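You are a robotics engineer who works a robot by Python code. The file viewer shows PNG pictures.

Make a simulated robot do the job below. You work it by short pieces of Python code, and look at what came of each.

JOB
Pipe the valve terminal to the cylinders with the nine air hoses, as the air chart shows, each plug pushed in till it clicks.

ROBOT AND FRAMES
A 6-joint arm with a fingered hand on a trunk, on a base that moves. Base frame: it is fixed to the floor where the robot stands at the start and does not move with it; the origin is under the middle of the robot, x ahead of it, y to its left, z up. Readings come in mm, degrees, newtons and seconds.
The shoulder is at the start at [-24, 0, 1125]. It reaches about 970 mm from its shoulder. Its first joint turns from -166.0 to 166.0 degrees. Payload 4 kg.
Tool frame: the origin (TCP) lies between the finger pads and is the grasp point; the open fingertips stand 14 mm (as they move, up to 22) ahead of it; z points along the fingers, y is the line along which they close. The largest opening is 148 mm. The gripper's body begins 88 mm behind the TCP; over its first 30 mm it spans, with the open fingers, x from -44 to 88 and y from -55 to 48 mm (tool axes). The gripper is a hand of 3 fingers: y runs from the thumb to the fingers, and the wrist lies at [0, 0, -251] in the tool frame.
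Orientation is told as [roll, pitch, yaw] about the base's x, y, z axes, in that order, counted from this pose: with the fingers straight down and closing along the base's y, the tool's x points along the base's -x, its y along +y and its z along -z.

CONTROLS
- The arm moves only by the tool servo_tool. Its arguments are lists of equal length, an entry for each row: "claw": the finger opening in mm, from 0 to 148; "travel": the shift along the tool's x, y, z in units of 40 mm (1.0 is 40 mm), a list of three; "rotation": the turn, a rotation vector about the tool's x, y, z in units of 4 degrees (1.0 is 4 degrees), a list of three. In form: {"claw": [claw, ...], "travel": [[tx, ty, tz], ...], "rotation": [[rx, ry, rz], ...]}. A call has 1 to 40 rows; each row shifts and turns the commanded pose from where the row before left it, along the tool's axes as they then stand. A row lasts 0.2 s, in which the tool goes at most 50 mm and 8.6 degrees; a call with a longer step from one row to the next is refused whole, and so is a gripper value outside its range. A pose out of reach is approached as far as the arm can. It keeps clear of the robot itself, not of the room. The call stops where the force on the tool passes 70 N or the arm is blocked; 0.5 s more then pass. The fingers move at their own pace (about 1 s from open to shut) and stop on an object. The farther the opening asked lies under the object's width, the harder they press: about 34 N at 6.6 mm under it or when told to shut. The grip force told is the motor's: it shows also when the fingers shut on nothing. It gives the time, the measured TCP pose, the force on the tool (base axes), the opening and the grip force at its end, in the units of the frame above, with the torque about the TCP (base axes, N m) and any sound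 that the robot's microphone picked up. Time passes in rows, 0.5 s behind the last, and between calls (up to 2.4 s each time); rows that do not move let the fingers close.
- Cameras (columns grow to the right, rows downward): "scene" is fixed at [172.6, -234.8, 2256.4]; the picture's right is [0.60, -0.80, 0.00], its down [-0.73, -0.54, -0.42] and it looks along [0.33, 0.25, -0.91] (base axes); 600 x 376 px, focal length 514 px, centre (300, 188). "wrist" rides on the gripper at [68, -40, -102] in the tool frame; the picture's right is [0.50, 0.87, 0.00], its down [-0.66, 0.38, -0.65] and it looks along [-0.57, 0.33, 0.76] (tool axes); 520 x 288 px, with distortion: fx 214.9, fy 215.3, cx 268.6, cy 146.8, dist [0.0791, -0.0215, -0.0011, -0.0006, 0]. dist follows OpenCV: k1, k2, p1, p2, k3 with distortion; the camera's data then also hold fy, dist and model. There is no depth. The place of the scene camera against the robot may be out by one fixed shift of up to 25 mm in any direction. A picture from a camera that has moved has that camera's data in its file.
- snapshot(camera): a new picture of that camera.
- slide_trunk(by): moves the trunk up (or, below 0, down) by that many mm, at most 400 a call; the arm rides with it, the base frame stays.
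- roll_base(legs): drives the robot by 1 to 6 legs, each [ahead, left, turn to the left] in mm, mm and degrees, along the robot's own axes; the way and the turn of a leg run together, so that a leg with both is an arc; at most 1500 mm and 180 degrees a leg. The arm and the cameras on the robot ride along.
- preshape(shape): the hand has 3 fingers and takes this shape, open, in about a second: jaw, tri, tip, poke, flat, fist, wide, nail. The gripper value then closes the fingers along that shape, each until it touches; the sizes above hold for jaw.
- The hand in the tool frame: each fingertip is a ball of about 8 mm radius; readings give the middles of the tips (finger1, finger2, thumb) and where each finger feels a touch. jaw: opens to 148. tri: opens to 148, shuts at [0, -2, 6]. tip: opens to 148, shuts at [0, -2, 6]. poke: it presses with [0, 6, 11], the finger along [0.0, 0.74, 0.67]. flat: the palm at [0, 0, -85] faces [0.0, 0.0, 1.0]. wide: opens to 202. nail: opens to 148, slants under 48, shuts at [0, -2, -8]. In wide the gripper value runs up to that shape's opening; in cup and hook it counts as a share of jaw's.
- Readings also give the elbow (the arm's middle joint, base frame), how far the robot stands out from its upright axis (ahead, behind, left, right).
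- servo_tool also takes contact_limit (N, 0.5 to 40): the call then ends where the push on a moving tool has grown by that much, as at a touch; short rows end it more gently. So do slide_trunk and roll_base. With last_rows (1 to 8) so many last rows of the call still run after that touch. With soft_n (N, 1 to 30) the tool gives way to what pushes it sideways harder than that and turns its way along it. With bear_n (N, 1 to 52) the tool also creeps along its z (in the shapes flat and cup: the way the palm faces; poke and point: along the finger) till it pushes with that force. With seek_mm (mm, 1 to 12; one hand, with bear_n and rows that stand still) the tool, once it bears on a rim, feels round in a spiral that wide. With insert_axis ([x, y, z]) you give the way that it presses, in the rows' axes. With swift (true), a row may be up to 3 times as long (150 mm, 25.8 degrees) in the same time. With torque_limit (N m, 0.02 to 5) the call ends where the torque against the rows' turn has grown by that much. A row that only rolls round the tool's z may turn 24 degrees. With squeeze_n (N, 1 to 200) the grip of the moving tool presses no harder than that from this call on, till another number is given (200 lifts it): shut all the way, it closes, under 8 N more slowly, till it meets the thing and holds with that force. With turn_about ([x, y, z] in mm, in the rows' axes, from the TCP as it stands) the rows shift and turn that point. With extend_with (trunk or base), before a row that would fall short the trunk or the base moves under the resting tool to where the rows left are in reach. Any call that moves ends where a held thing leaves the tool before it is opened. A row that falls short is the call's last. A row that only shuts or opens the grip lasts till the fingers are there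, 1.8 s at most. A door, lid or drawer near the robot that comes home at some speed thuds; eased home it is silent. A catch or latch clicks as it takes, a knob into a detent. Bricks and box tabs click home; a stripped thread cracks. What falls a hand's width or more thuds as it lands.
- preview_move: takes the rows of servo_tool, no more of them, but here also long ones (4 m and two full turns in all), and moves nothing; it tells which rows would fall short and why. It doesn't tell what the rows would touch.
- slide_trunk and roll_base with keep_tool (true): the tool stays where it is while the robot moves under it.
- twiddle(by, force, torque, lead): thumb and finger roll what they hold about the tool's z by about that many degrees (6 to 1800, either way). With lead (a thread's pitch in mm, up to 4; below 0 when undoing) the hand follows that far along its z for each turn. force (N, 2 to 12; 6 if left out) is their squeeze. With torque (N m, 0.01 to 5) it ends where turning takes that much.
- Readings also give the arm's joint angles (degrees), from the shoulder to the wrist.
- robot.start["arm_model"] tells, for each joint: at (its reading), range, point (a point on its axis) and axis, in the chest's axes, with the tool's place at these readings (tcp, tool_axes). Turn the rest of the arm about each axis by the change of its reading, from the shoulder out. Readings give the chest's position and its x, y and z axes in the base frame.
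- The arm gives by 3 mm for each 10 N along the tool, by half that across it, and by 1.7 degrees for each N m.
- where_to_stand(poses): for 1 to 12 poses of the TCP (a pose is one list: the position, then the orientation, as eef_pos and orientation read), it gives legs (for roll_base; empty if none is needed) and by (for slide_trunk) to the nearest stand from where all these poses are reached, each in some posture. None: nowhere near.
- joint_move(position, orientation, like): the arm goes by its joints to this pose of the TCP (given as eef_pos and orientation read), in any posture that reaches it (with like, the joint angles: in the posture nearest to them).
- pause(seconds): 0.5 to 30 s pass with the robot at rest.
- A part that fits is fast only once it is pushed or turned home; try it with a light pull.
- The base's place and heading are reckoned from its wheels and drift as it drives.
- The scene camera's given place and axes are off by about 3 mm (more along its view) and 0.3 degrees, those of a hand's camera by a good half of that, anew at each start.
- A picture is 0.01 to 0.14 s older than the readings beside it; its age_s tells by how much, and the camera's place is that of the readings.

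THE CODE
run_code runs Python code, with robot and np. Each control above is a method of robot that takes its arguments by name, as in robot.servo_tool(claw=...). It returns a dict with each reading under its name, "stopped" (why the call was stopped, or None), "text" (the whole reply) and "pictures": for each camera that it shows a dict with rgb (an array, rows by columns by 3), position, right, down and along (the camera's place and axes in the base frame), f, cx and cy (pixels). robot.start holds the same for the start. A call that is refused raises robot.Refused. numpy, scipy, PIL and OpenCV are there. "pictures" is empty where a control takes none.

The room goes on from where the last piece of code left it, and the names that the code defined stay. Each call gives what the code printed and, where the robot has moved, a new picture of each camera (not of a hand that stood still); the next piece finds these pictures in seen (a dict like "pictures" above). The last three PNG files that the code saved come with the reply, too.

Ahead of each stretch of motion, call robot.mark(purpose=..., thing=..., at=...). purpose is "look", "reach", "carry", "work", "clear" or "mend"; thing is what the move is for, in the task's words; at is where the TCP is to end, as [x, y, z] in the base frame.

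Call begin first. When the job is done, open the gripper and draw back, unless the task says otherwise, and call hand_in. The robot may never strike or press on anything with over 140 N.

Request:
begin()

```text
The code runs in /workdir/runs/start0.
time_s: 0.0
eef_pos: [327.6, 109.9, 1124.1]
orientation: [0.1, 0.0, -0.1]
contact_force: [0.1, -0.6, 0.1]
wrist_torque: [0.01, 0.0, -0.01]
gripper_width: 147.9
finger_force: 0.1
shape: jaw
fingertips: [[71.4, 40.7, 6.1], [-71.1, 40.7, 5.2], [0.4, -81.8, 5.6]]
joint angles: [-19.1, -6.3, 0.0, 116.4, -2.8, 62.7, -69.7]
elbow: [23.5, 0.2, 1497.8]
trunk travel left (down, up): [-275.0, 42.0]
robot x, y, heading: [0.5, -2.2, 0.1]
stands out: [410.0, 278.0, 344.0, 260.0]
chest position: [-55.0, 0.4, 1129.4]
chest axes: [[0.9912, 0.0, -0.1322], [0.0, 1.0, 0.0], [0.1322, 0.0, 0.9912]]
at 0 s; pictures: scene, wrist
```

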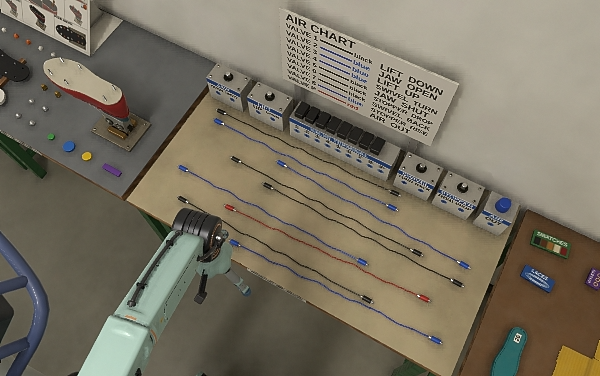

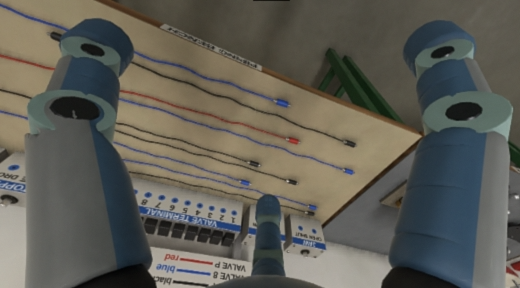

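```python
import numpy as np, cv2
from PIL import Image
s=robot.start
for k,v in s.items():
    if k!='pictures': print(k, v)
for c,p in s['pictures'].items():
    print(c,{k:(v if k!='rgb' else v.shape) for k,v in p.items()})
im=s['pictures']['scene']['rgb']
Image.fromarray(im).resize((1800,1128),Image.LANCZOS).save('a.png')
Image.fromarray(im[0:250,190:530]).resize((1700,1250),Image.LANCZOS).save('b.png')
Image.fromarray(s['pictures']['wrist']['rgb']).rotate(180).resize((1560,864),Image.LANCZOS).save('c.png')
```

```text
stopped None
text time_s: 0.0
eef_pos: [327.6, 109.9, 1124.1]
orientation: [0.1, 0.0, -0.1]
contact_force: [0.1, -0.6, 0.1]
wrist_torque: [0.01, 0.0, -0.01]
gripper_width: 147.9
finger_force: 0.1
shape: jaw
fingertips: [[71.4, 40.7, 6.1], [-71.1, 40.7, 5.2], [0.4, -81.8, 5.6]]
joint angles: [-19.1, -6.3, 0.0, 116.4, -2.8, 62.7, -69.7]
elbow: [23.5, 0.2, 1497.8]
trunk travel left (down, up): [-275.0, 42.0]
robot x, y, heading: [0.5, -2.2, 0.1]
stands out: [410.0, 278.0, 344.0, 260.0]
chest position: [-55.0, 0.4, 1129.4]
chest axes: [[0.9912, 0.0, -0.1322], [0.0, 1.0, 0.0], [0.1322, 0.0, 0.9912]]
time_s 0.0
eef_pos [327.6, 109.9, 1124.1]
orientation [0.1, 0.0, -0.1]
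contact_force [0.1, -0.6, 0.1]
wrist_torque [0.01, 0.0, -0.01]
gripper_width 147.9
finger_force 0.1
shape jaw
fingertips [[71.4, 40.7, 6.1], [-71.1, 40.7, 5.2], [0.4, -81.8, 5.6]]
joint angles [-19.1, -6.3, 0.0, 116.4, -2.8, 62.7, -69.7]
elbow [23.5, 0.2, 1497.8]
trunk travel left (down, up) [-275.0, 42.0]
robot x, y, heading [0.5, -2.2, 0.1]
stands out [410.0, 278.0, 344.0, 260.0]
chest position [-55.0, 0.4, 1129.4]
chest axes [[0.9912, 0.0, -0.1322], [0.0, 1.0, 0.0], [0.1322, 0.0, 0.9912]]
arm_model {'at': [-19.15, -6.25, 0.0, 116.37, -2.8, 62.72, -69.72], 'range': [[-164.0, 164.0], [-84.0, 118.0], [0.0, 0.0], [2.0, 147.0], [-164.0, 164.0], [-115.0, 115.0], [-172.0, 172.0]], 'point': [[30.0, 0.0, -167.5], [30.0, 0.0, 0.0], [18.5, -4.0, 111.7], [27.2, -1.0, 376.3], [137.6, 37.4, 374.0], [346.1, 109.8, 293.1], [355.4, 109.8, 223.8]], 'axis': [[0.0, 0.0, -1.0], [-0.328, 0.9447, 0.0], [0.0, 0.0, 0.0], [-0.328, 0.9447, 0.0], [0.887, 0.308, -0.344], [-0.3435, 0.938, -0.0458], [0.1323, 0.0, -0.9912]], 'slides': [False, False, False, False, False, False, False], 'tcp': [379.3, 109.8, 44.7], 'tool_axes': [[-0.9912, 0.0001, -0.1323], [0.0001, 1.0, 0.0001], [0.1323, 0.0, -0.9912]]}
scene {'position': array([ 172.6, -234.8, 2256.4]), 'right': array([ 0.5967, -0.8024,  0.    ]), 'down': array([-0.7295, -0.5425, -0.4164]), 'along': array([ 0.3342,  0.2485, -0.9092]), 'f': 514.4, 'cx': 300.0, 'cy': 188.0, 'age_s': 0.117, 'rgb': (376, 600, 3)}
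wrist {'position': array([ 259. ,   69.7, 1224.8]), 'right': array([-0.4998,  0.8662, -0.0023]), 'down': array([0.6549, 0.3796, 0.6535]), 'along': array([ 0.5669,  0.3251, -0.757 ]), 'f': 214.9, 'cx': 268.6, 'cy': 146.8, 'fy': 215.3, 'dist': array([ 0.0791, -0.0215, -0.0011, -0.0006,  0.    ]), 'model': 'radial', 'age_s': 0.096, 'rgb': (288, 520, 3)}
at 0 s; pictures: a.png, b.png, c.png
```

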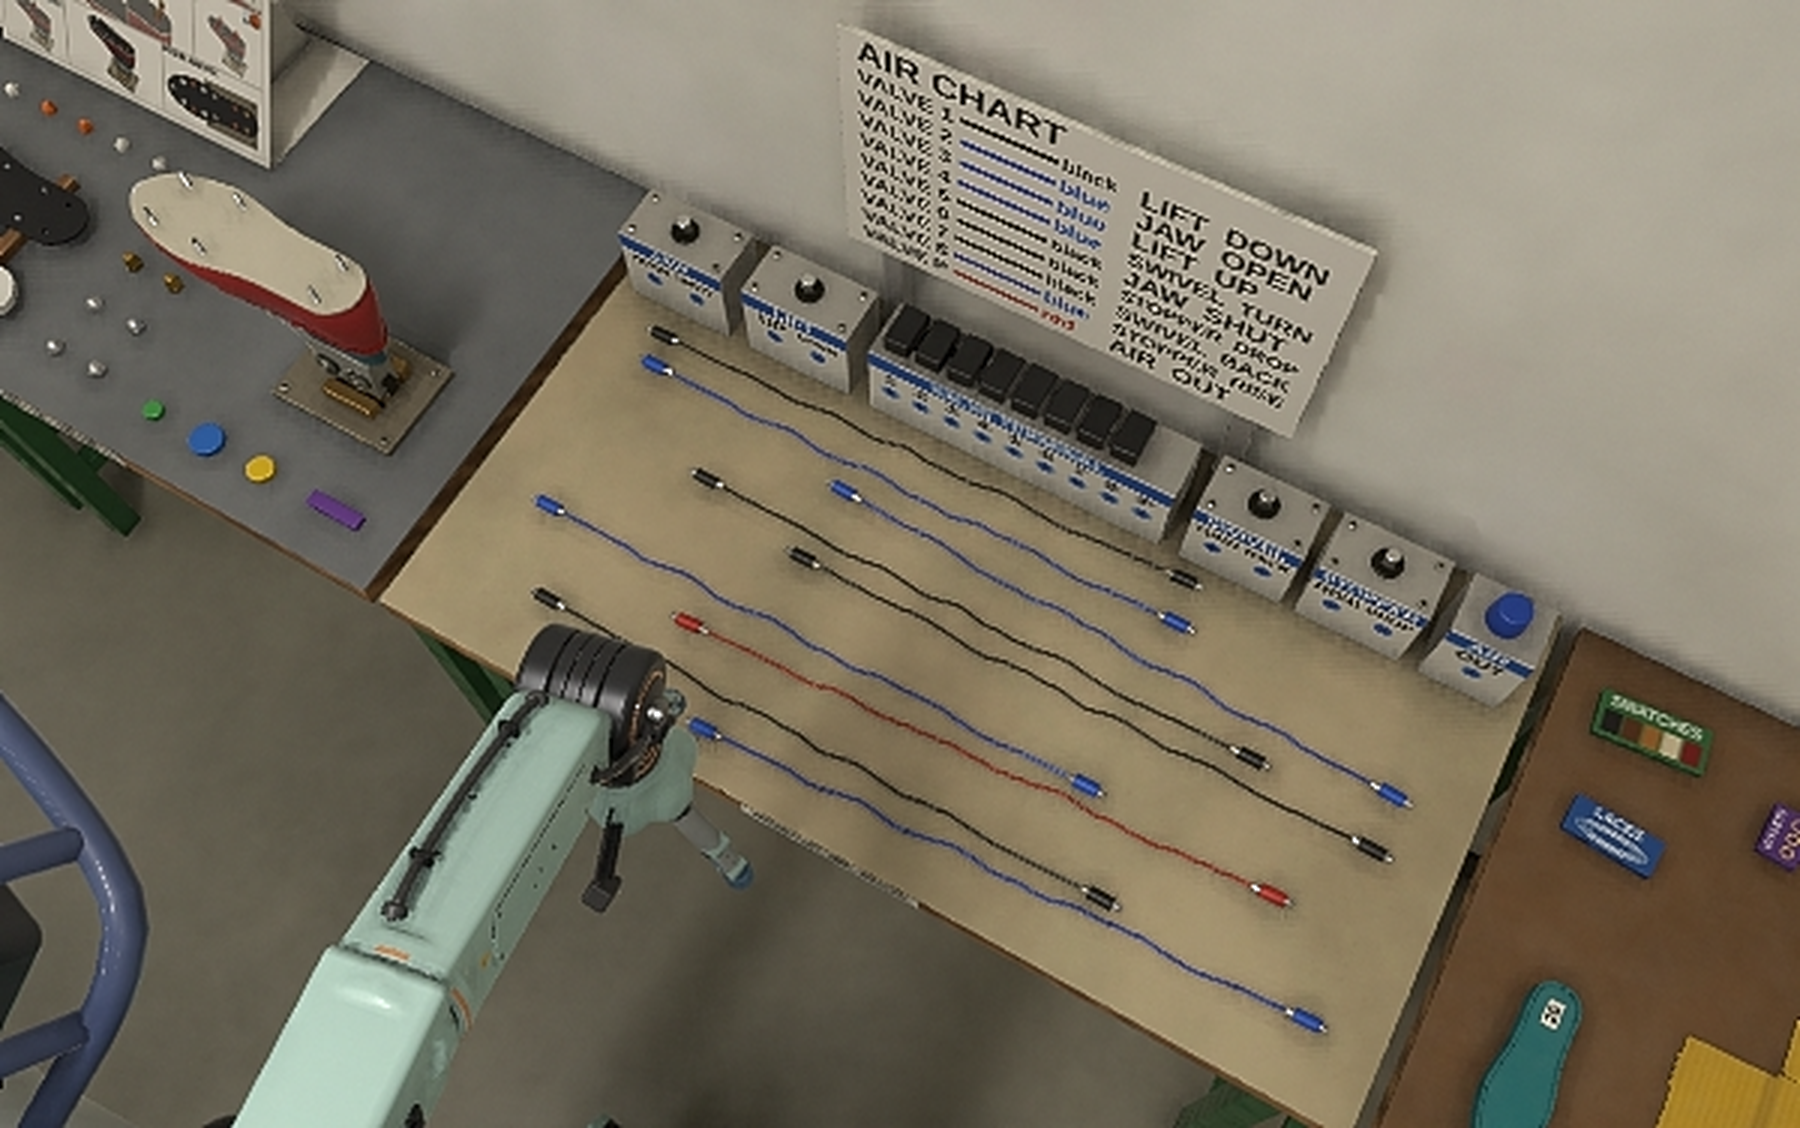

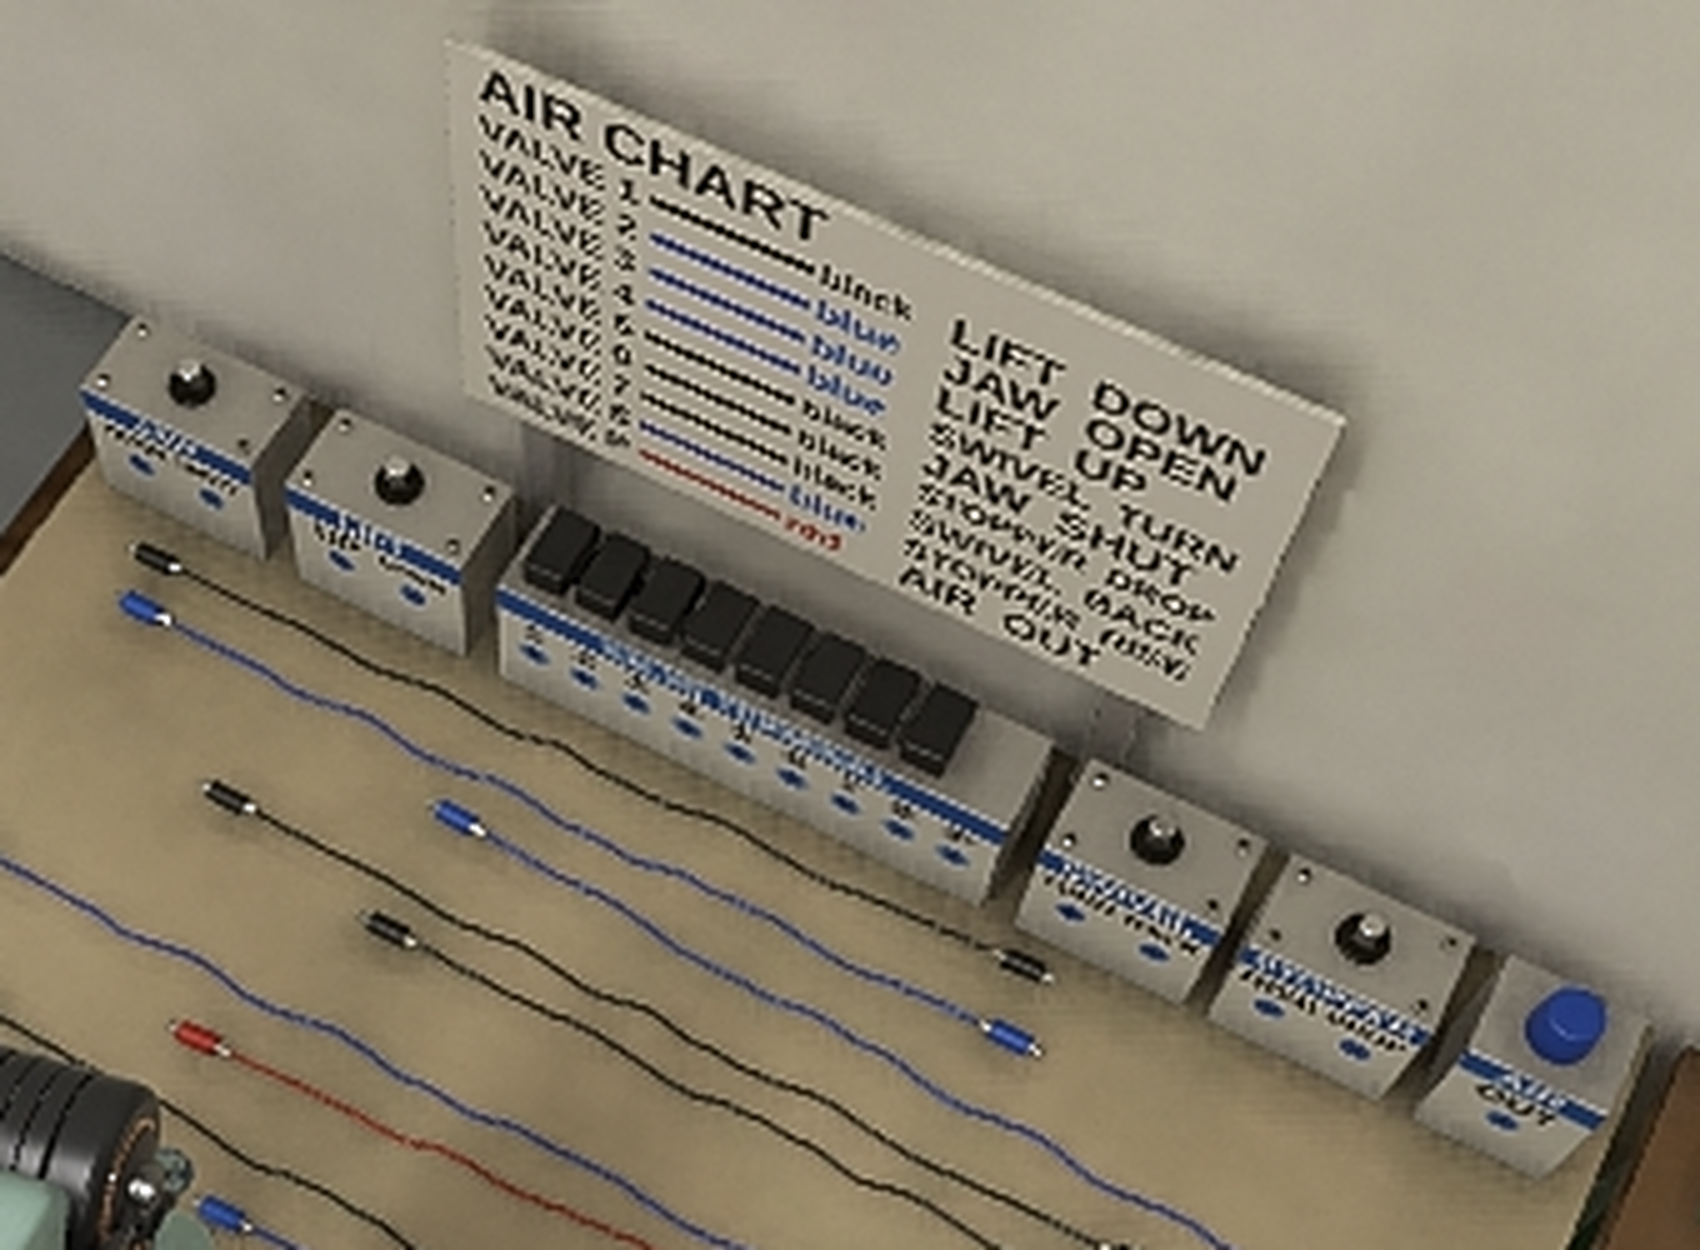

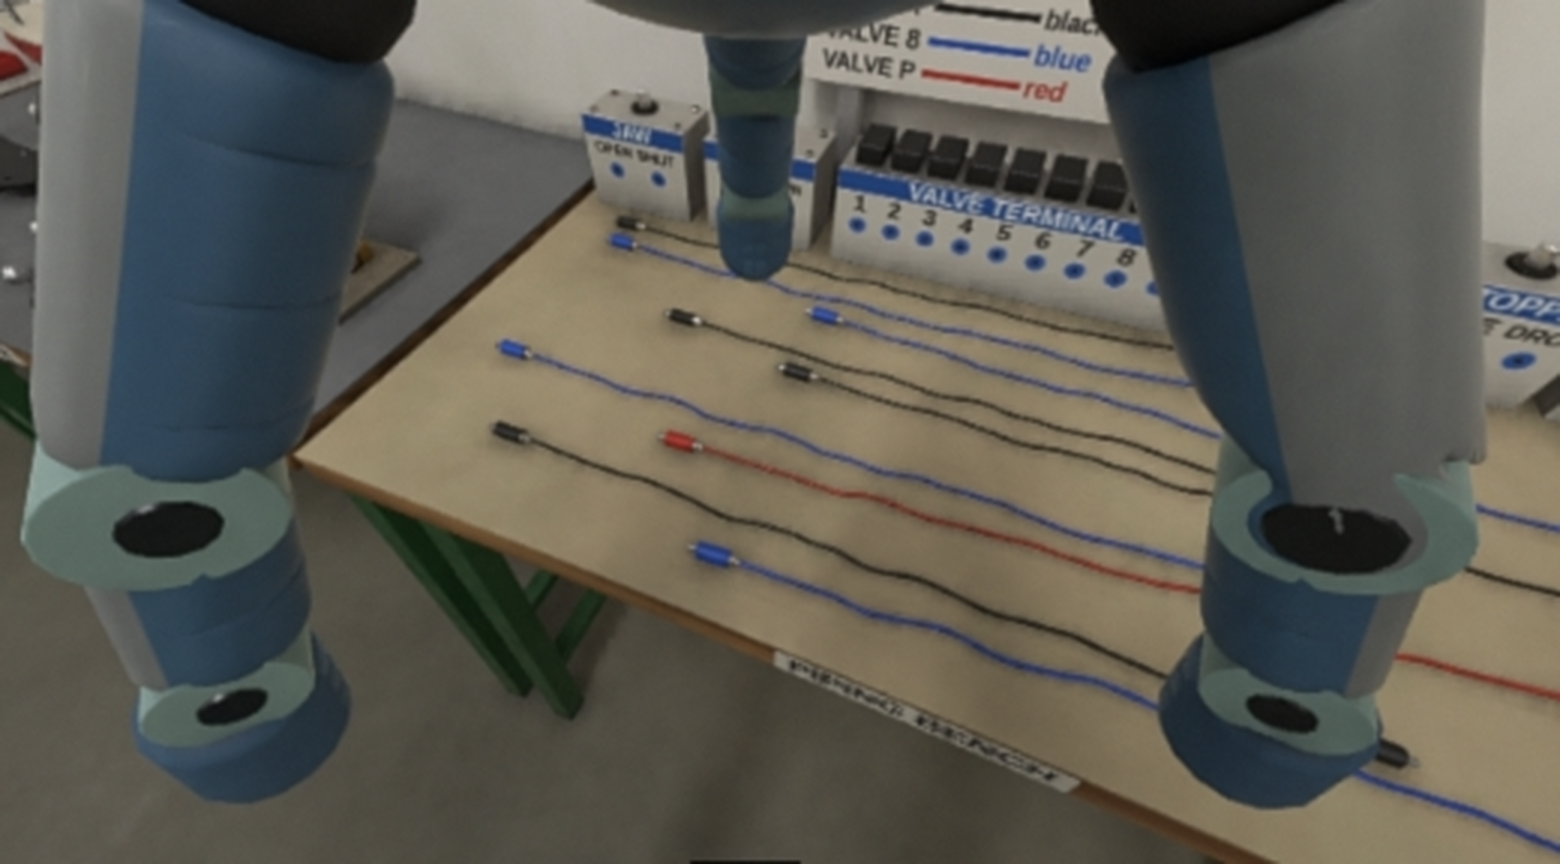

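```python
from scipy.spatial.transform import Rotation as Rot
from scipy.optimize import least_squares
def snap(cam,n=1):
    ps=[robot.snapshot(camera=cam)['pictures'][cam] for i in range(n)]
    p=dict(ps[-1]); p['rgb']=np.mean([q['rgb'].astype(float) for q in ps],0).round().astype(np.uint8); return p
def camR(p): 
    R=np.array([p['right'],p['down'],p['along']],float)
    return R
def KD(p):
    K=np.array([[p['f'],0,p['cx']],[0,p.get('fy',p['f']),p['cy']],[0,0,1.]])
    D=np.array(p.get('dist',np.zeros(5)),float); return K,D
def ray(p,uv):
    K,D=KD(p)
    x=cv2.undistortPointsIter(np.array(uv,float).reshape(-1,1,2),K,D,None,None,(3,50,1e-9)).reshape(2)
    d=camR(p).T@np.array([x[0],x[1],1.]); return d/np.linalg.norm(d)
def proj(p,X):
    X=np.array(X,float); sh=X.shape[:-1]
    c=(X.reshape(-1,3)-p['position'])@camR(p).T
    K,D=KD(p); x=c[:,0]/c[:,2]; y=c[:,1]/c[:,2]; r2=x*x+y*y
    k=1+D[0]*r2+D[1]*r2**2+D[4]*r2**3
    xd=x*k+2*D[2]*x*y+D[3]*(r2+2*x*x); yd=y*k+D[2]*(r2+2*y*y)+2*D[3]*x*y
    uv=np.stack([K[0,0]*xd+K[0,2],K[1,1]*yd+K[1,2]],-1)
    uv[(c[:,2]<=0)|(r2>3.2)]=-1e4
    return uv.reshape(sh+(2,))
def onplane(p,uv,val,ax=2):
    d=ray(p,uv); return p['position']+d*(val-p['position'][ax])/d[ax]
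def tri(obs):
    A=np.zeros((3,3));b=np.zeros(3);rs=[]
    for p,uv in obs:
        d=ray(p,uv);M=np.eye(3)-np.outer(d,d);A+=M;b+=M@p['position'];rs.append((M,p['position']))
    X=np.linalg.solve(A,b); return X,[round(float(np.linalg.norm(M@(X-o))),2) for M,o in rs]
np.set_printoptions(precision=1,suppress=True,linewidth=150)
S0=snap('scene',8); W0=snap('wrist',8)
def sa(u,v): return ((u+.5)/3-.5,(v+.5)/3-.5)
def wc(u,v): return (519-((u+.5)/3-.5),287-((v+.5)/3-.5))
pairs={'h1L':((663,336),(628,223)),'h2L':((655,366),(622,242)),'h3L':((844,491),(824,316)),'h4L':((707,479),(682,318)),'h5L':((803,558),(796,373)),'h6L':((549,506),(514,349)),'h7L':((687,623),(680,441)),'h8L':((547,599),(510,433)),'h9L':((704,729),(712,554)),'h8R':((1100,897),(1392,753)),
'corner':((380,600),(298,458)),'jawO':((656,280),(617,170)),'jawS':((697,299),(658,180)),'v1':((891,393),(858,225)),'v2':((921,407),(890,232)),'v5':((1013,451),(997,255)),'v8':((1110,497),(1115,278)),'drop':((1383,630),(1519,361))}
for k,(a,b) in pairs.items(): print(k,*tri([(S0,sa(*a)),(W0,wc(*b))]))
Image.fromarray(S0['rgb']).resize((1800,1128),Image.LANCZOS).save('a.png')
```

```text
h1L [780.7 545.5 789.9] [3.47, 3.47]
h2L [745.1 527.1 790.5] [3.28, 3.28]
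h3L [744.2 264.5 792.4] [1.34, 1.34]
h4L [669.5 391.3 790.4] [2.07, 2.07]
h5L [656.  251.  792.8] [1.21, 1.21]
h6L [545.4 504.2 792.3] [3.27, 3.27]
h7L [525.8 296.1 801.9] [2.84, 2.84]
h8L [464.8 434.  790.7] [3.82, 3.82]
h9L [446.5 210.2 809.6] [0.0, 0.0]
h8R [ 542.8 -193.5  801.9] [0.04, 0.04]
corner [364.6 586.2 767.9] [3.79, 3.79]
jawO [814.6 578.2 831.1] [2.47, 2.47]
jawS [823.  525.6 829.9] [3.03, 3.03]
v1 [851.6 281.2 833.3] [2.11, 2.11]
v2 [857.  246.  832.8] [1.57, 1.57]
v5 [871.2 136.5 833. ] [1.88, 1.88]
v8 [887.   26.6 832.9] [0.2, 0.2]
drop [ 925.8 -272.8  831.9] [0.46, 0.46]
at 0 s; pictures: a.png
```

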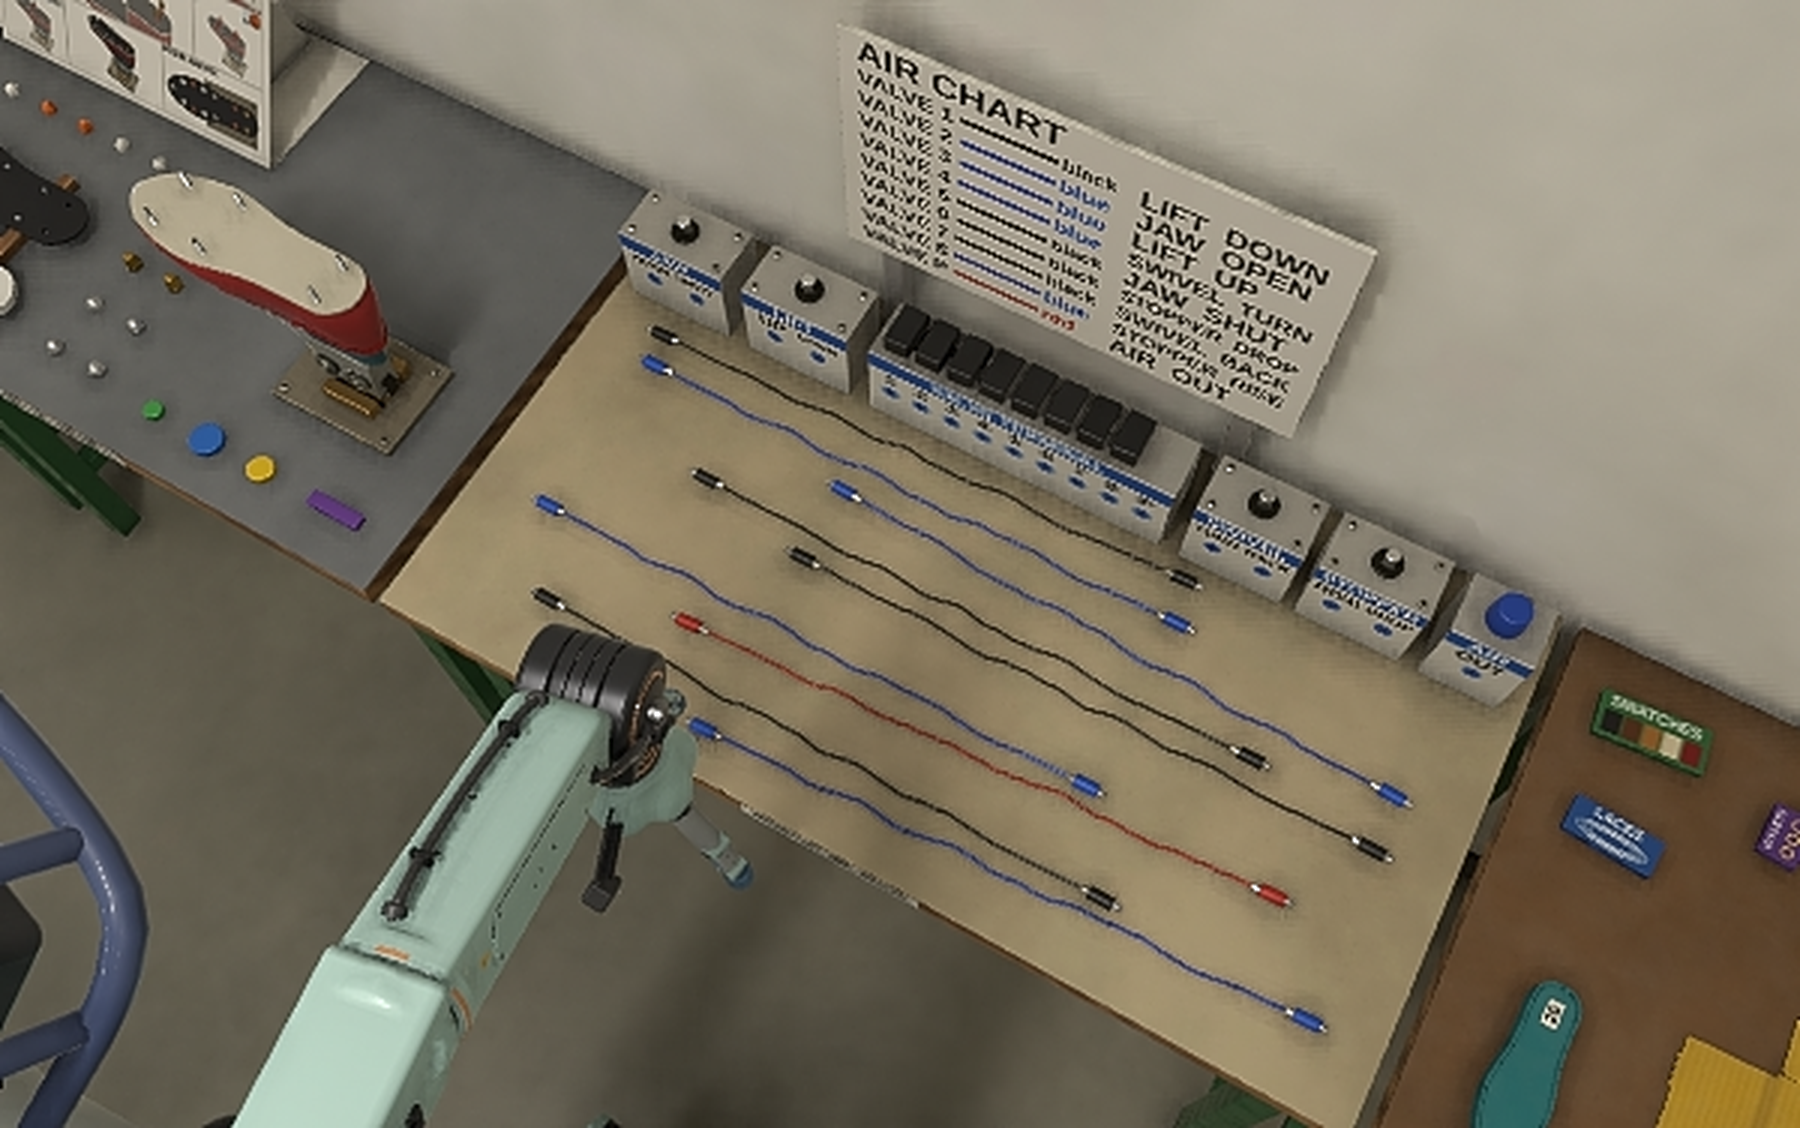

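```python
def rect(p,o,ex,ey,w,h,sc):
    u,v=np.meshgrid(np.arange(int(w*sc))/sc,np.arange(int(h*sc))/sc)
    X=np.array(o,float)+u[...,None]*np.array(ex,float)+v[...,None]*np.array(ey,float)
    uv=proj(p,X).astype(np.float32)
    return cv2.remap(p['rgb'],uv[...,0],uv[...,1],cv2.INTER_CUBIC)
def top(p,z=790,x1=1050,x0=330,y1=720,y0=-560,sc=1.4,grid=100):
    im=rect(p,[x1,y1,z],[0,-1,0],[-1,0,0],y1-y0,x1-x0,sc).copy()
    if grid:
      for x in range(int(np.ceil(x0/grid))*grid,int(x1),grid):
        for y in range(int(np.ceil(y0/grid))*grid,int(y1),grid):
            cv2.drawMarker(im,(int((y1-y)*sc),int((x1-x)*sc)),(255,255,0),0,8,1)
        cv2.putText(im,str(x),(2,int((x1-x)*sc)),0,.5,(255,255,0),1)
      for y in range(int(np.ceil(y0/grid))*grid,int(y1),grid): cv2.putText(im,str(y),(int((y1-y)*sc),14),0,.5,(255,255,0),1)
    return im
Image.fromarray(top(S0)).save('a.png')
socks={'jawO':(656,280),'jawS':(697,299),'liftU':(776,337),'liftD':(818,357),'v1':(891,393),'v2':(921,407),'v3':(952,421),'v4':(983,436),'v5':(1013,451),'v6':(1045,466),'v7':(1077,481),'v8':(1110,497),'vP':(1143,513),'swT':(1213,548),'swB':(1263,571),'stR':(1332,605),'stD':(1383,630),'out':(1471,672)}
SP={k:onplane(S0,sa(*v),832) for k,v in socks.items()}
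for k in SP: print(k,SP[k])
A=np.array(list(SP.values())); m,c=np.polyfit(A[:,1],A[:,0],1); print(m,c,np.degrees(np.arctan(m)))
th=np.arctan(-m); nrm=np.array([np.cos(th),np.sin(th),0]); lat=np.array([-np.sin(th),np.cos(th),0])
o=np.array([c,0,0])+lat*680
f=rect(S0,o+[0,0,930],-lat,[0,0,-1],1150,180,1.6)
g=rect(W0,o+[0,0,930],-lat,[0,0,-1],1150,180,1.6)
Image.fromarray(np.vstack([f,g])).save('b.png')
ch=rect(S0,np.array([c,0,0])+nrm*80+lat*380+[0,0,1230],-lat,[0,0,-1],560,330,3)
Image.fromarray(ch).save('c.png')
```

```text
jawO [813. 580. 832.]
jawS [820.8 527.4 832. ]
liftU [834.1 426.7 832. ]
liftD [841.2 374.3 832. ]
v1 [852.2 283.9 832. ]
v2 [857.4 247.9 832. ]
v3 [863.2 211.3 832. ]
v4 [868.  174.4 832. ]
v5 [872.1 138.7 832. ]
v6 [877.4 101.6 832. ]
v7 [882.7  64.9 832. ]
v8 [887.6  27.  832. ]
vP [892.4 -10.5 832. ]
swT [901.4 -89.5 832. ]
swB [ 909.7 -143.8  832. ]
stR [ 918.8 -218.8  832. ]
stD [ 925.5 -273.2  832. ]
out [ 937.9 -364.6  832. ]
-0.13174583597131861 890.3600414582339 -7.505256719395799
at 0 s; pictures: a.png, b.png, c.png
```

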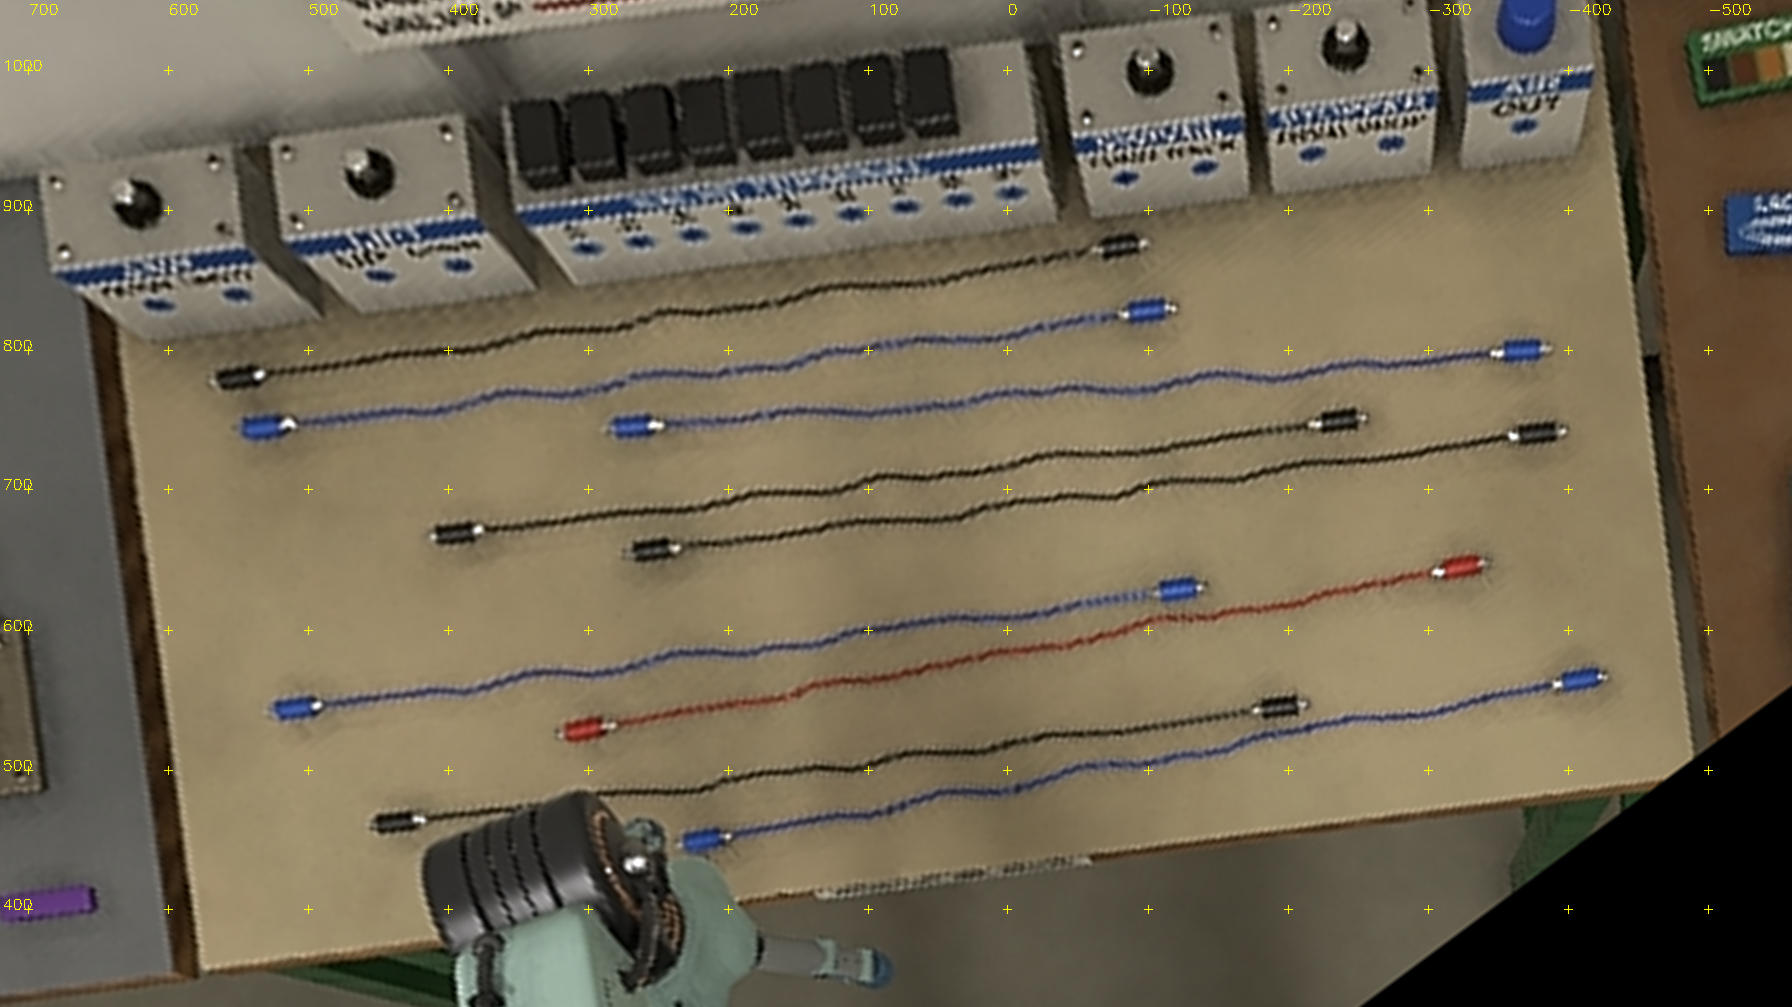

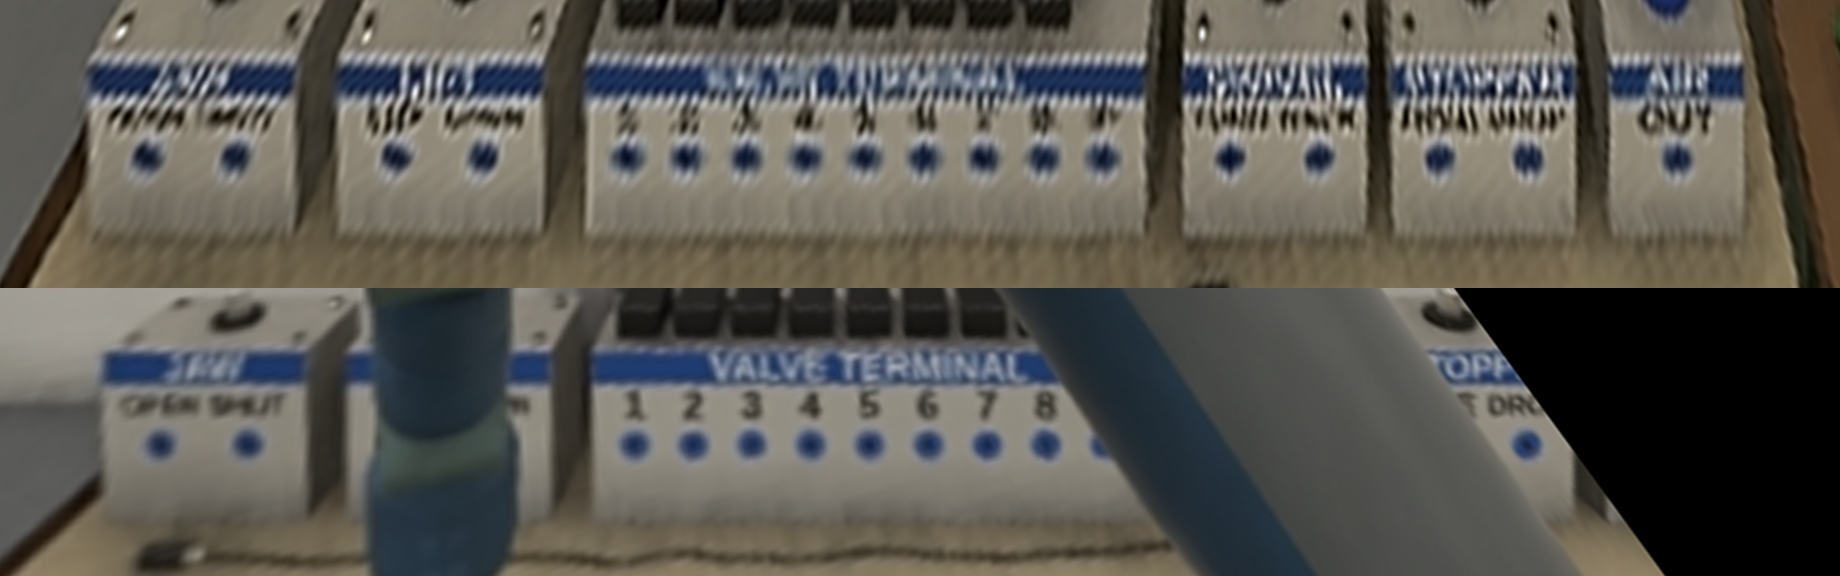

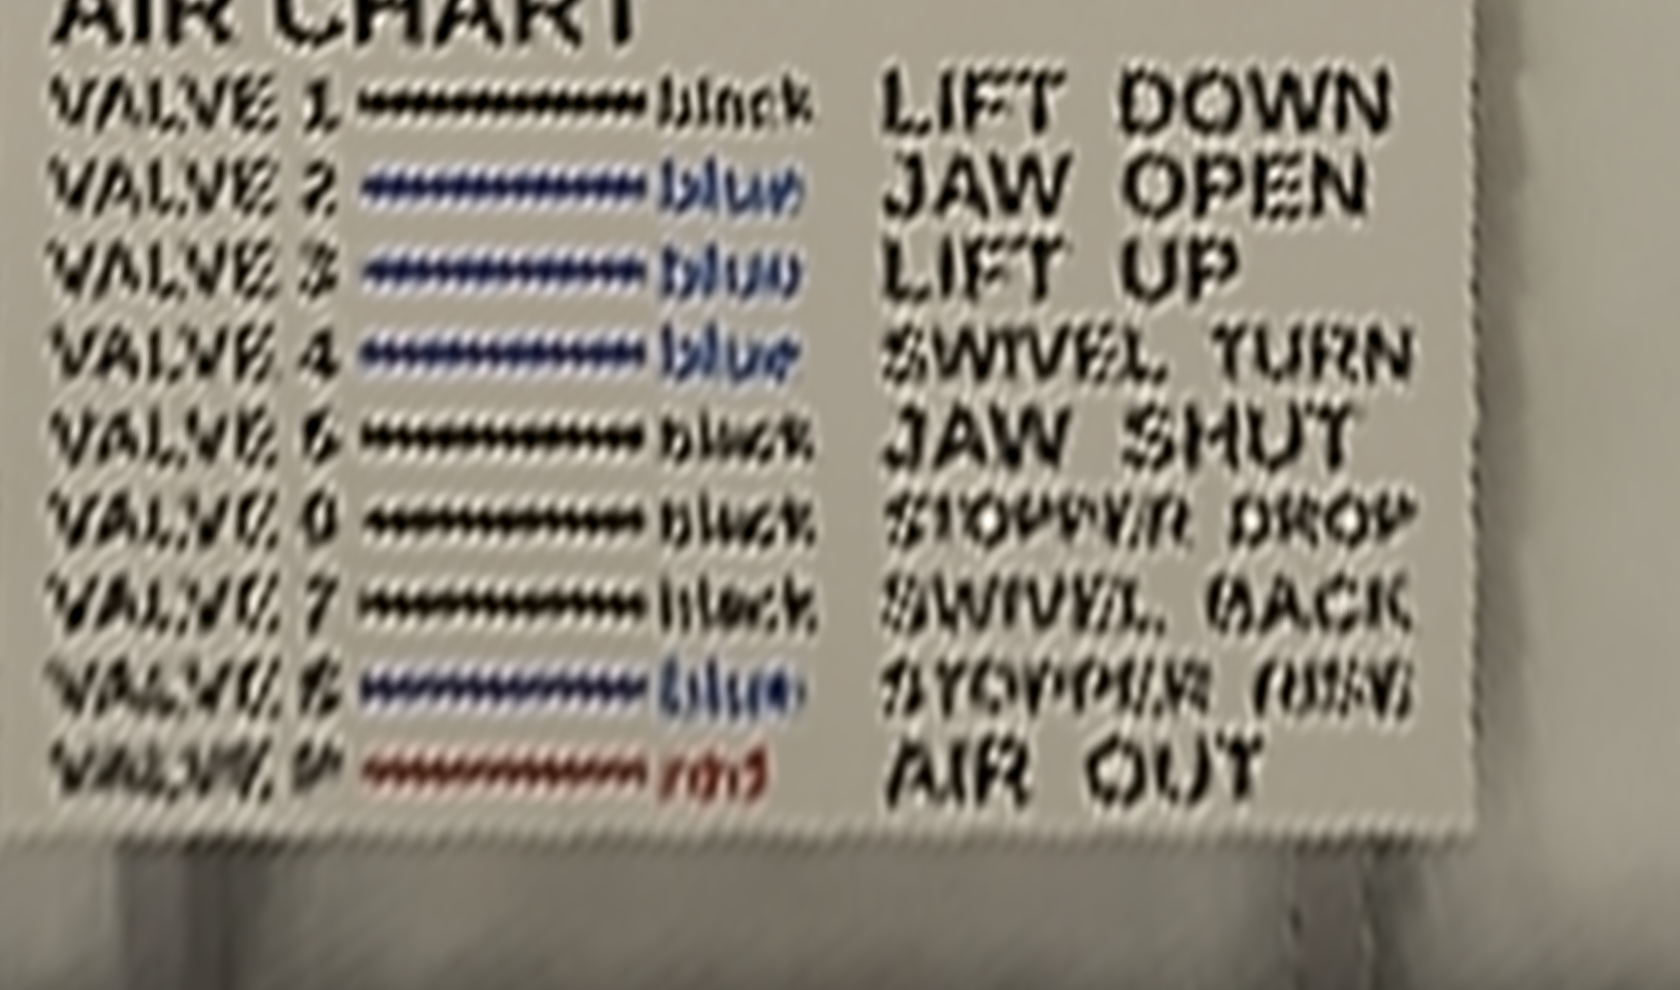

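```python
R0=np.diag([-1.,1,-1])
def o2R(o): return Rot.from_euler('xyz',o,degrees=True).as_matrix()@R0
def R2o(R): return Rot.from_matrix(R@R0.T).as_euler('xyz',degrees=True)
Z=np.array([0,0,1.])
def hd(psi): return np.array([np.cos(np.radians(psi)),np.sin(np.radians(psi)),0])
U_t=np.array([np.cos(np.radians(30)),np.sin(np.radians(30)),0])  # upper finger (finger1) direction in tool
Zt=np.array([0,0,1.]); L_t=np.cross(U_t,Zt)   # plug-left in tool
def gripR(psi,phi,roll=0):
    d=hd(psi); f=np.radians(phi)
    z=np.sin(f)*d-np.cos(f)*Z; u=np.cos(f)*d+np.sin(f)*Z; l=np.cross(u,z)
    R=np.stack([u,l,z],1)@np.stack([U_t,L_t,Zt],0)
    return Rot.from_rotvec(d*np.radians(roll)).as_matrix()@R
print(L_t, gripR(0,50)@L_t, gripR(0,50)@[68,-40,-102], np.linalg.det(gripR(0,50)))
def tp(u,v): return np.array([1050-v/1.4,720-u/1.4,790])
HP={'1L':tp(238,377),'1R':tp(1120,246),'2L':tp(262,427),'2R':tp(1146,311),'3L':tp(632,426),'3R':tp(1523,351),'4L':tp(455,533),'4R':tp(1338,420),'5L':tp(652,549),'5R':tp(1537,433),'6L':tp(294,708),'6R':tp(1179,589),'7L':tp(583,729),'7R':tp(1461,567),'8L':tp(396,822),'8R':tp(1278,707),'9L':tp(703,840),'9R':tp(1581,680)}
n0=hd(7.5); l0=hd(97.5)
def pose(p,R): return [float(x) for x in np.r_[p,R2o(R)]]
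PS={k:pose(SP[k]-n0*18+[0,0,10],gripR(7.5,50)) for k in SP}
PH={k:pose(HP[k]+[0,0,10],gripR(97 if k[1]=='L' else -83,50)) for k in HP}
def wts(l):
    r=robot.where_to_stand(poses=l); return r['text'] if isinstance(r,dict) and 'text' in r else r
print(wts([PS['jawO'],PS['out'],PS['v5'],PH['1L'],PH['1R'],PH['3R'],PH['3L'],PH['9L'],PH['9R'],PH['8L']]))
print(wts([PS['jawO'],PS['v5'],PH['1L'],PH['1R'],PH['8L']]))
print(wts([PS['out'],PS['v4'],PH['3R'],PH['3L'],PH['9L'],PH['9R']]))
for k in ['jawO','v5','out']: print(k,wts([PS[k]]))
for k in ['1L','1R','3R','9L']: print(k,wts([PH[k]]))
```

```text
[ 0.5 -0.9  0. ] [0. 1. 0.] [-53.1  68.6  95.4] 1.0
legs: [[225.0, 75.0, 0.0], [0.0, 0.0, 90.0]]
by: 0.0
legs: [[300.0, 150.0, 0.0]]
by: 0.0
legs: [[300.0, -150.0, 0.0]]
by: 0.0
jawO legs: [[225.0, 150.0, 0.0]]
by: 0.0
v5 legs: [[150.0, 0.0, 0.0]]
by: 0.0
out legs: [[300.0, -75.0, 0.0]]
by: 0.0
1L legs: [[300.0, 225.0, 0.0]]
by: 0.0
1R legs: [[300.0, 75.0, 0.0]]
by: -200.0
3R legs: [[300.0, 0.0, 0.0]]
by: 0.0
9L legs: []
by: 0.0
at 0 s; pictures: scene, wrist
```

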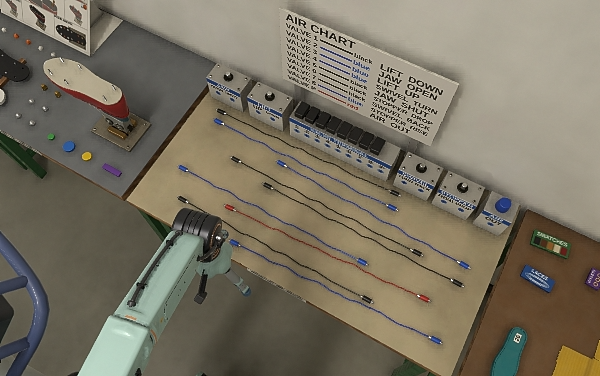

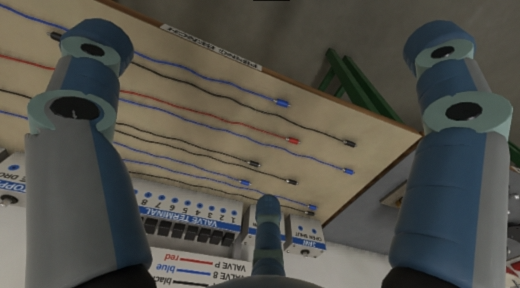

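```python
AM=robot.start['arm_model']; JI=[0,1,3,4,5,6]
q0=np.array(AM['at'])[JI]; JP=np.array(AM['point'])[JI]; JA=np.array(AM['axis'])[JI]; JA/=np.linalg.norm(JA,axis=1)[:,None]; JR=np.array(AM['range'])[JI]
T0p=np.array(AM['tcp']); T0R=np.array(AM['tool_axes']).T
def fk(q,ch):
    R=np.eye(3);t=np.zeros(3);pts=[]
    for i in range(6):
        pts.append(R@JP[i]+t)
        Ri=Rot.from_rotvec(JA[i]*np.radians(q[i]-q0[i])).as_matrix()
        t=t+R@(JP[i]-Ri@JP[i]); R=R@Ri
    cp,cR=ch
    return cR@(R@T0p+t)+cp, cR@R@T0R, np.array(pts)@cR.T+cp
def chest(r): return np.array(r['chest position']),np.array(r['chest axes']).T
def ik(p,R,ch,qi):
    def f(q):
        a,b,_=fk(q,ch); return np.r_[a-p,200*Rot.from_matrix(b@R.T).as_rotvec()]
    r=least_squares(f,np.clip(qi,JR[:,0]+.1,JR[:,1]-.1),bounds=(JR[:,0],JR[:,1]),max_nfev=60)
    return r.x,np.linalg.norm(r.fun)
ch0=chest(robot.start); print(fk(q0,ch0))
for dx,dy in [(150,110),(200,110),(250,110)]:
    ch=(ch0[0]+[dx,dy,0],ch0[1]); print('---',dx,dy)
    for k,P in [(k,PS[k]) for k in ['jawO','jawS','v5','stD','out']]+[(k,PH[k]) for k in ['1L','1R','2L','2R','3L','3R','5R','8L','9L','8R','9R']]:
        q,e=ik(np.array(P[:3]),o2R(P[3:]),ch,[0,30,80,0,50,60]); print(k,q,round(e,1))
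```

```text
(array([ 326.9,  110.2, 1123.6]), array([[-1.,  0.,  0.],
       [ 0.,  1.,  0.],
       [-0.,  0., -1.]]), array([[ -47.4,    0.4,  959.4],
       [ -25.3,    0.4, 1125.4],
       [  21.7,   -0.6, 1498.8],
       [ 130.8,   37.8, 1481.9],
       [ 326.8,  110.2, 1374.2],
       [ 326.9,  110.2, 1304.2]]))
--- 150 110
jawO [-41.9  66.7  59.1  93.8 -29.1 -14.8] 0.0
jawS [-37.9  62.   69.2  80.7 -26.2  -2.9] 0.0
v5 [ -0.1  51.1  92.6 -15.5 -21.7  69.6] 0.0
stD [34.1 87.7 12.1 52.9 42.9 -9.6] 5.5
out [ 37.6  88.5  12.1  56.7  36.7 -14.7] 53.4
1L [-19.9  90.   12.1  51.2  65.  -36.9] 11.6
1R [  0.2  89.5  12.1 -53.1  69.6 160.7] 13.0
2L [-19.4  77.5  39.4  56.9  59.2 -50.4] 0.0
2R [  1.6  77.1  39.  -57.3  63.6 172. ] 3.6
3L [  2.8  68.7  58.4  54.3  69.1 -71.5] 0.0
3R [ 23.5  90.4  12.1 -51.   53.  145.7] 4.5
5R [ 26.   72.8  50.8 -67.7  40.8 168.7] 0.0
8L [ -19.7   48.7  121.3  100.5   46.9 -117. ] 0.0
9L [  12.7   47.9  126.2   71.9   51.1 -122.5] 0.0
8R [ 20.6  46.  102.  -60.1  35.8 172. ] 82.8
9R [ 38.   57.8  81.7 -75.1  28.8 172. ] 40.6
--- 200 110
jawO [-45.   61.6  71.5  83.1 -31.7  -0.3] 0.0
jawS [-40.9  57.6  80.6  71.  -30.   10.4] 0.0
v5 [ -0.1  47.1 103.9 -11.8 -28.8  65.6] 0.0
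stD [ 36.6  71.8  46.5  72.6  37.4 -36.5] 0.0
out [ 40.8  88.5  12.1  56.6  44.1 -16.2] 24.8
1L [-21.1  75.6  43.8  58.5  56.6 -52. ] 0.0
1R [  0.1  77.1  38.8 -56.4  65.3 172. ] 6.7
2L [-20.8  68.   61.4  64.8  52.  -62.9] 0.0
2R [  2.4  70.3  52.3 -55.4  61.7 172. ] 26.4
3L [  3.   61.9  75.1  57.8  63.7 -80.6] 0.0
3R [ 25.   73.4  49.2 -66.5  42.  167.9] 0.0
5R [ 28.2  66.9  63.  -70.6  37.9 172. ] 13.1
8L [ -22.4   48.1  129.3  109.7   48.6 -126.7] 0.0
9L [  14.7   47.8  134.3   76.5   49.  -132.6] 0.0
8R [ 24.   42.3 109.8 -61.5  31.8 172. ] 93.9
9R [ 41.6  54.5  88.7 -77.   25.5 172. ] 51.7
--- 250 110
jawO [-48.4  58.   81.4  77.  -35.1  10. ] 0.0
jawS [-44.2  54.2  90.   65.8 -34.2  19.6] 0.0
v5 [ -0.1  43.9 114.1  -9.7 -35.8  63.1] 0.0
stD [ 39.2  64.6  63.3  84.   37.6 -52.7] 0.0
out [ 44.2  85.3  18.8  59.2  49.8 -22. ] 0.0
1L [-22.7  67.1  63.8  66.6  50.1 -63.9] 0.0
1R [  0.9  70.1  52.5 -54.4  63.1 172. ] 29.7
2L [-22.5  62.   76.3  72.7  47.6 -73.4] 0.0
2R [  3.7  63.3  66.1 -54.   57.5 172. ] 45.3
3L [  3.3  57.   88.4  61.5  59.6 -88.9] 0.0
3R [ 27.1  67.2  62.2 -69.9  38.9 172. ] 12.5
5R [ 30.8  62.1  72.5 -71.2  35.  172. ] 27.7
8L [ -25.9   48.5  136.7  119.1   51.9 -135.9] 0.0
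9L [  17.2   49.1  141.7   81.5   47.  -143.9] 0.0
8R [ 27.9  39.  116.9 -63.5  27.8 172. ] 104.4
9R [ 45.6  51.6  94.8 -79.3  22.3 172. ] 61.9
at 0 s; pictures: none, as the robot has not moved
```

```python
im=S0['rgb'].copy()
big=cv2.resize(np.clip((im/255.)**0.6*255,0,255).astype(np.uint8),None,fx=3,fy=3,interpolation=cv2.INTER_CUBIC)
for z,col in [(0,(255,255,0)),(783,(0,255,255))]:
  for x in range(0,500,100):
    for y in range(-300,700,100):
        u,v=proj(S0,[x,y,z])*3+1
        cv2.drawMarker(big,(int(u),int(v)),col,0,8,1); cv2.putText(big,f'{x//100},{y//100}',(int(u)+3,int(v)-3),0,.4,col,1)
Image.fromarray(big[500:,:1400]).save('a.png')
```

```text
at 0 s; pictures: a.png
```

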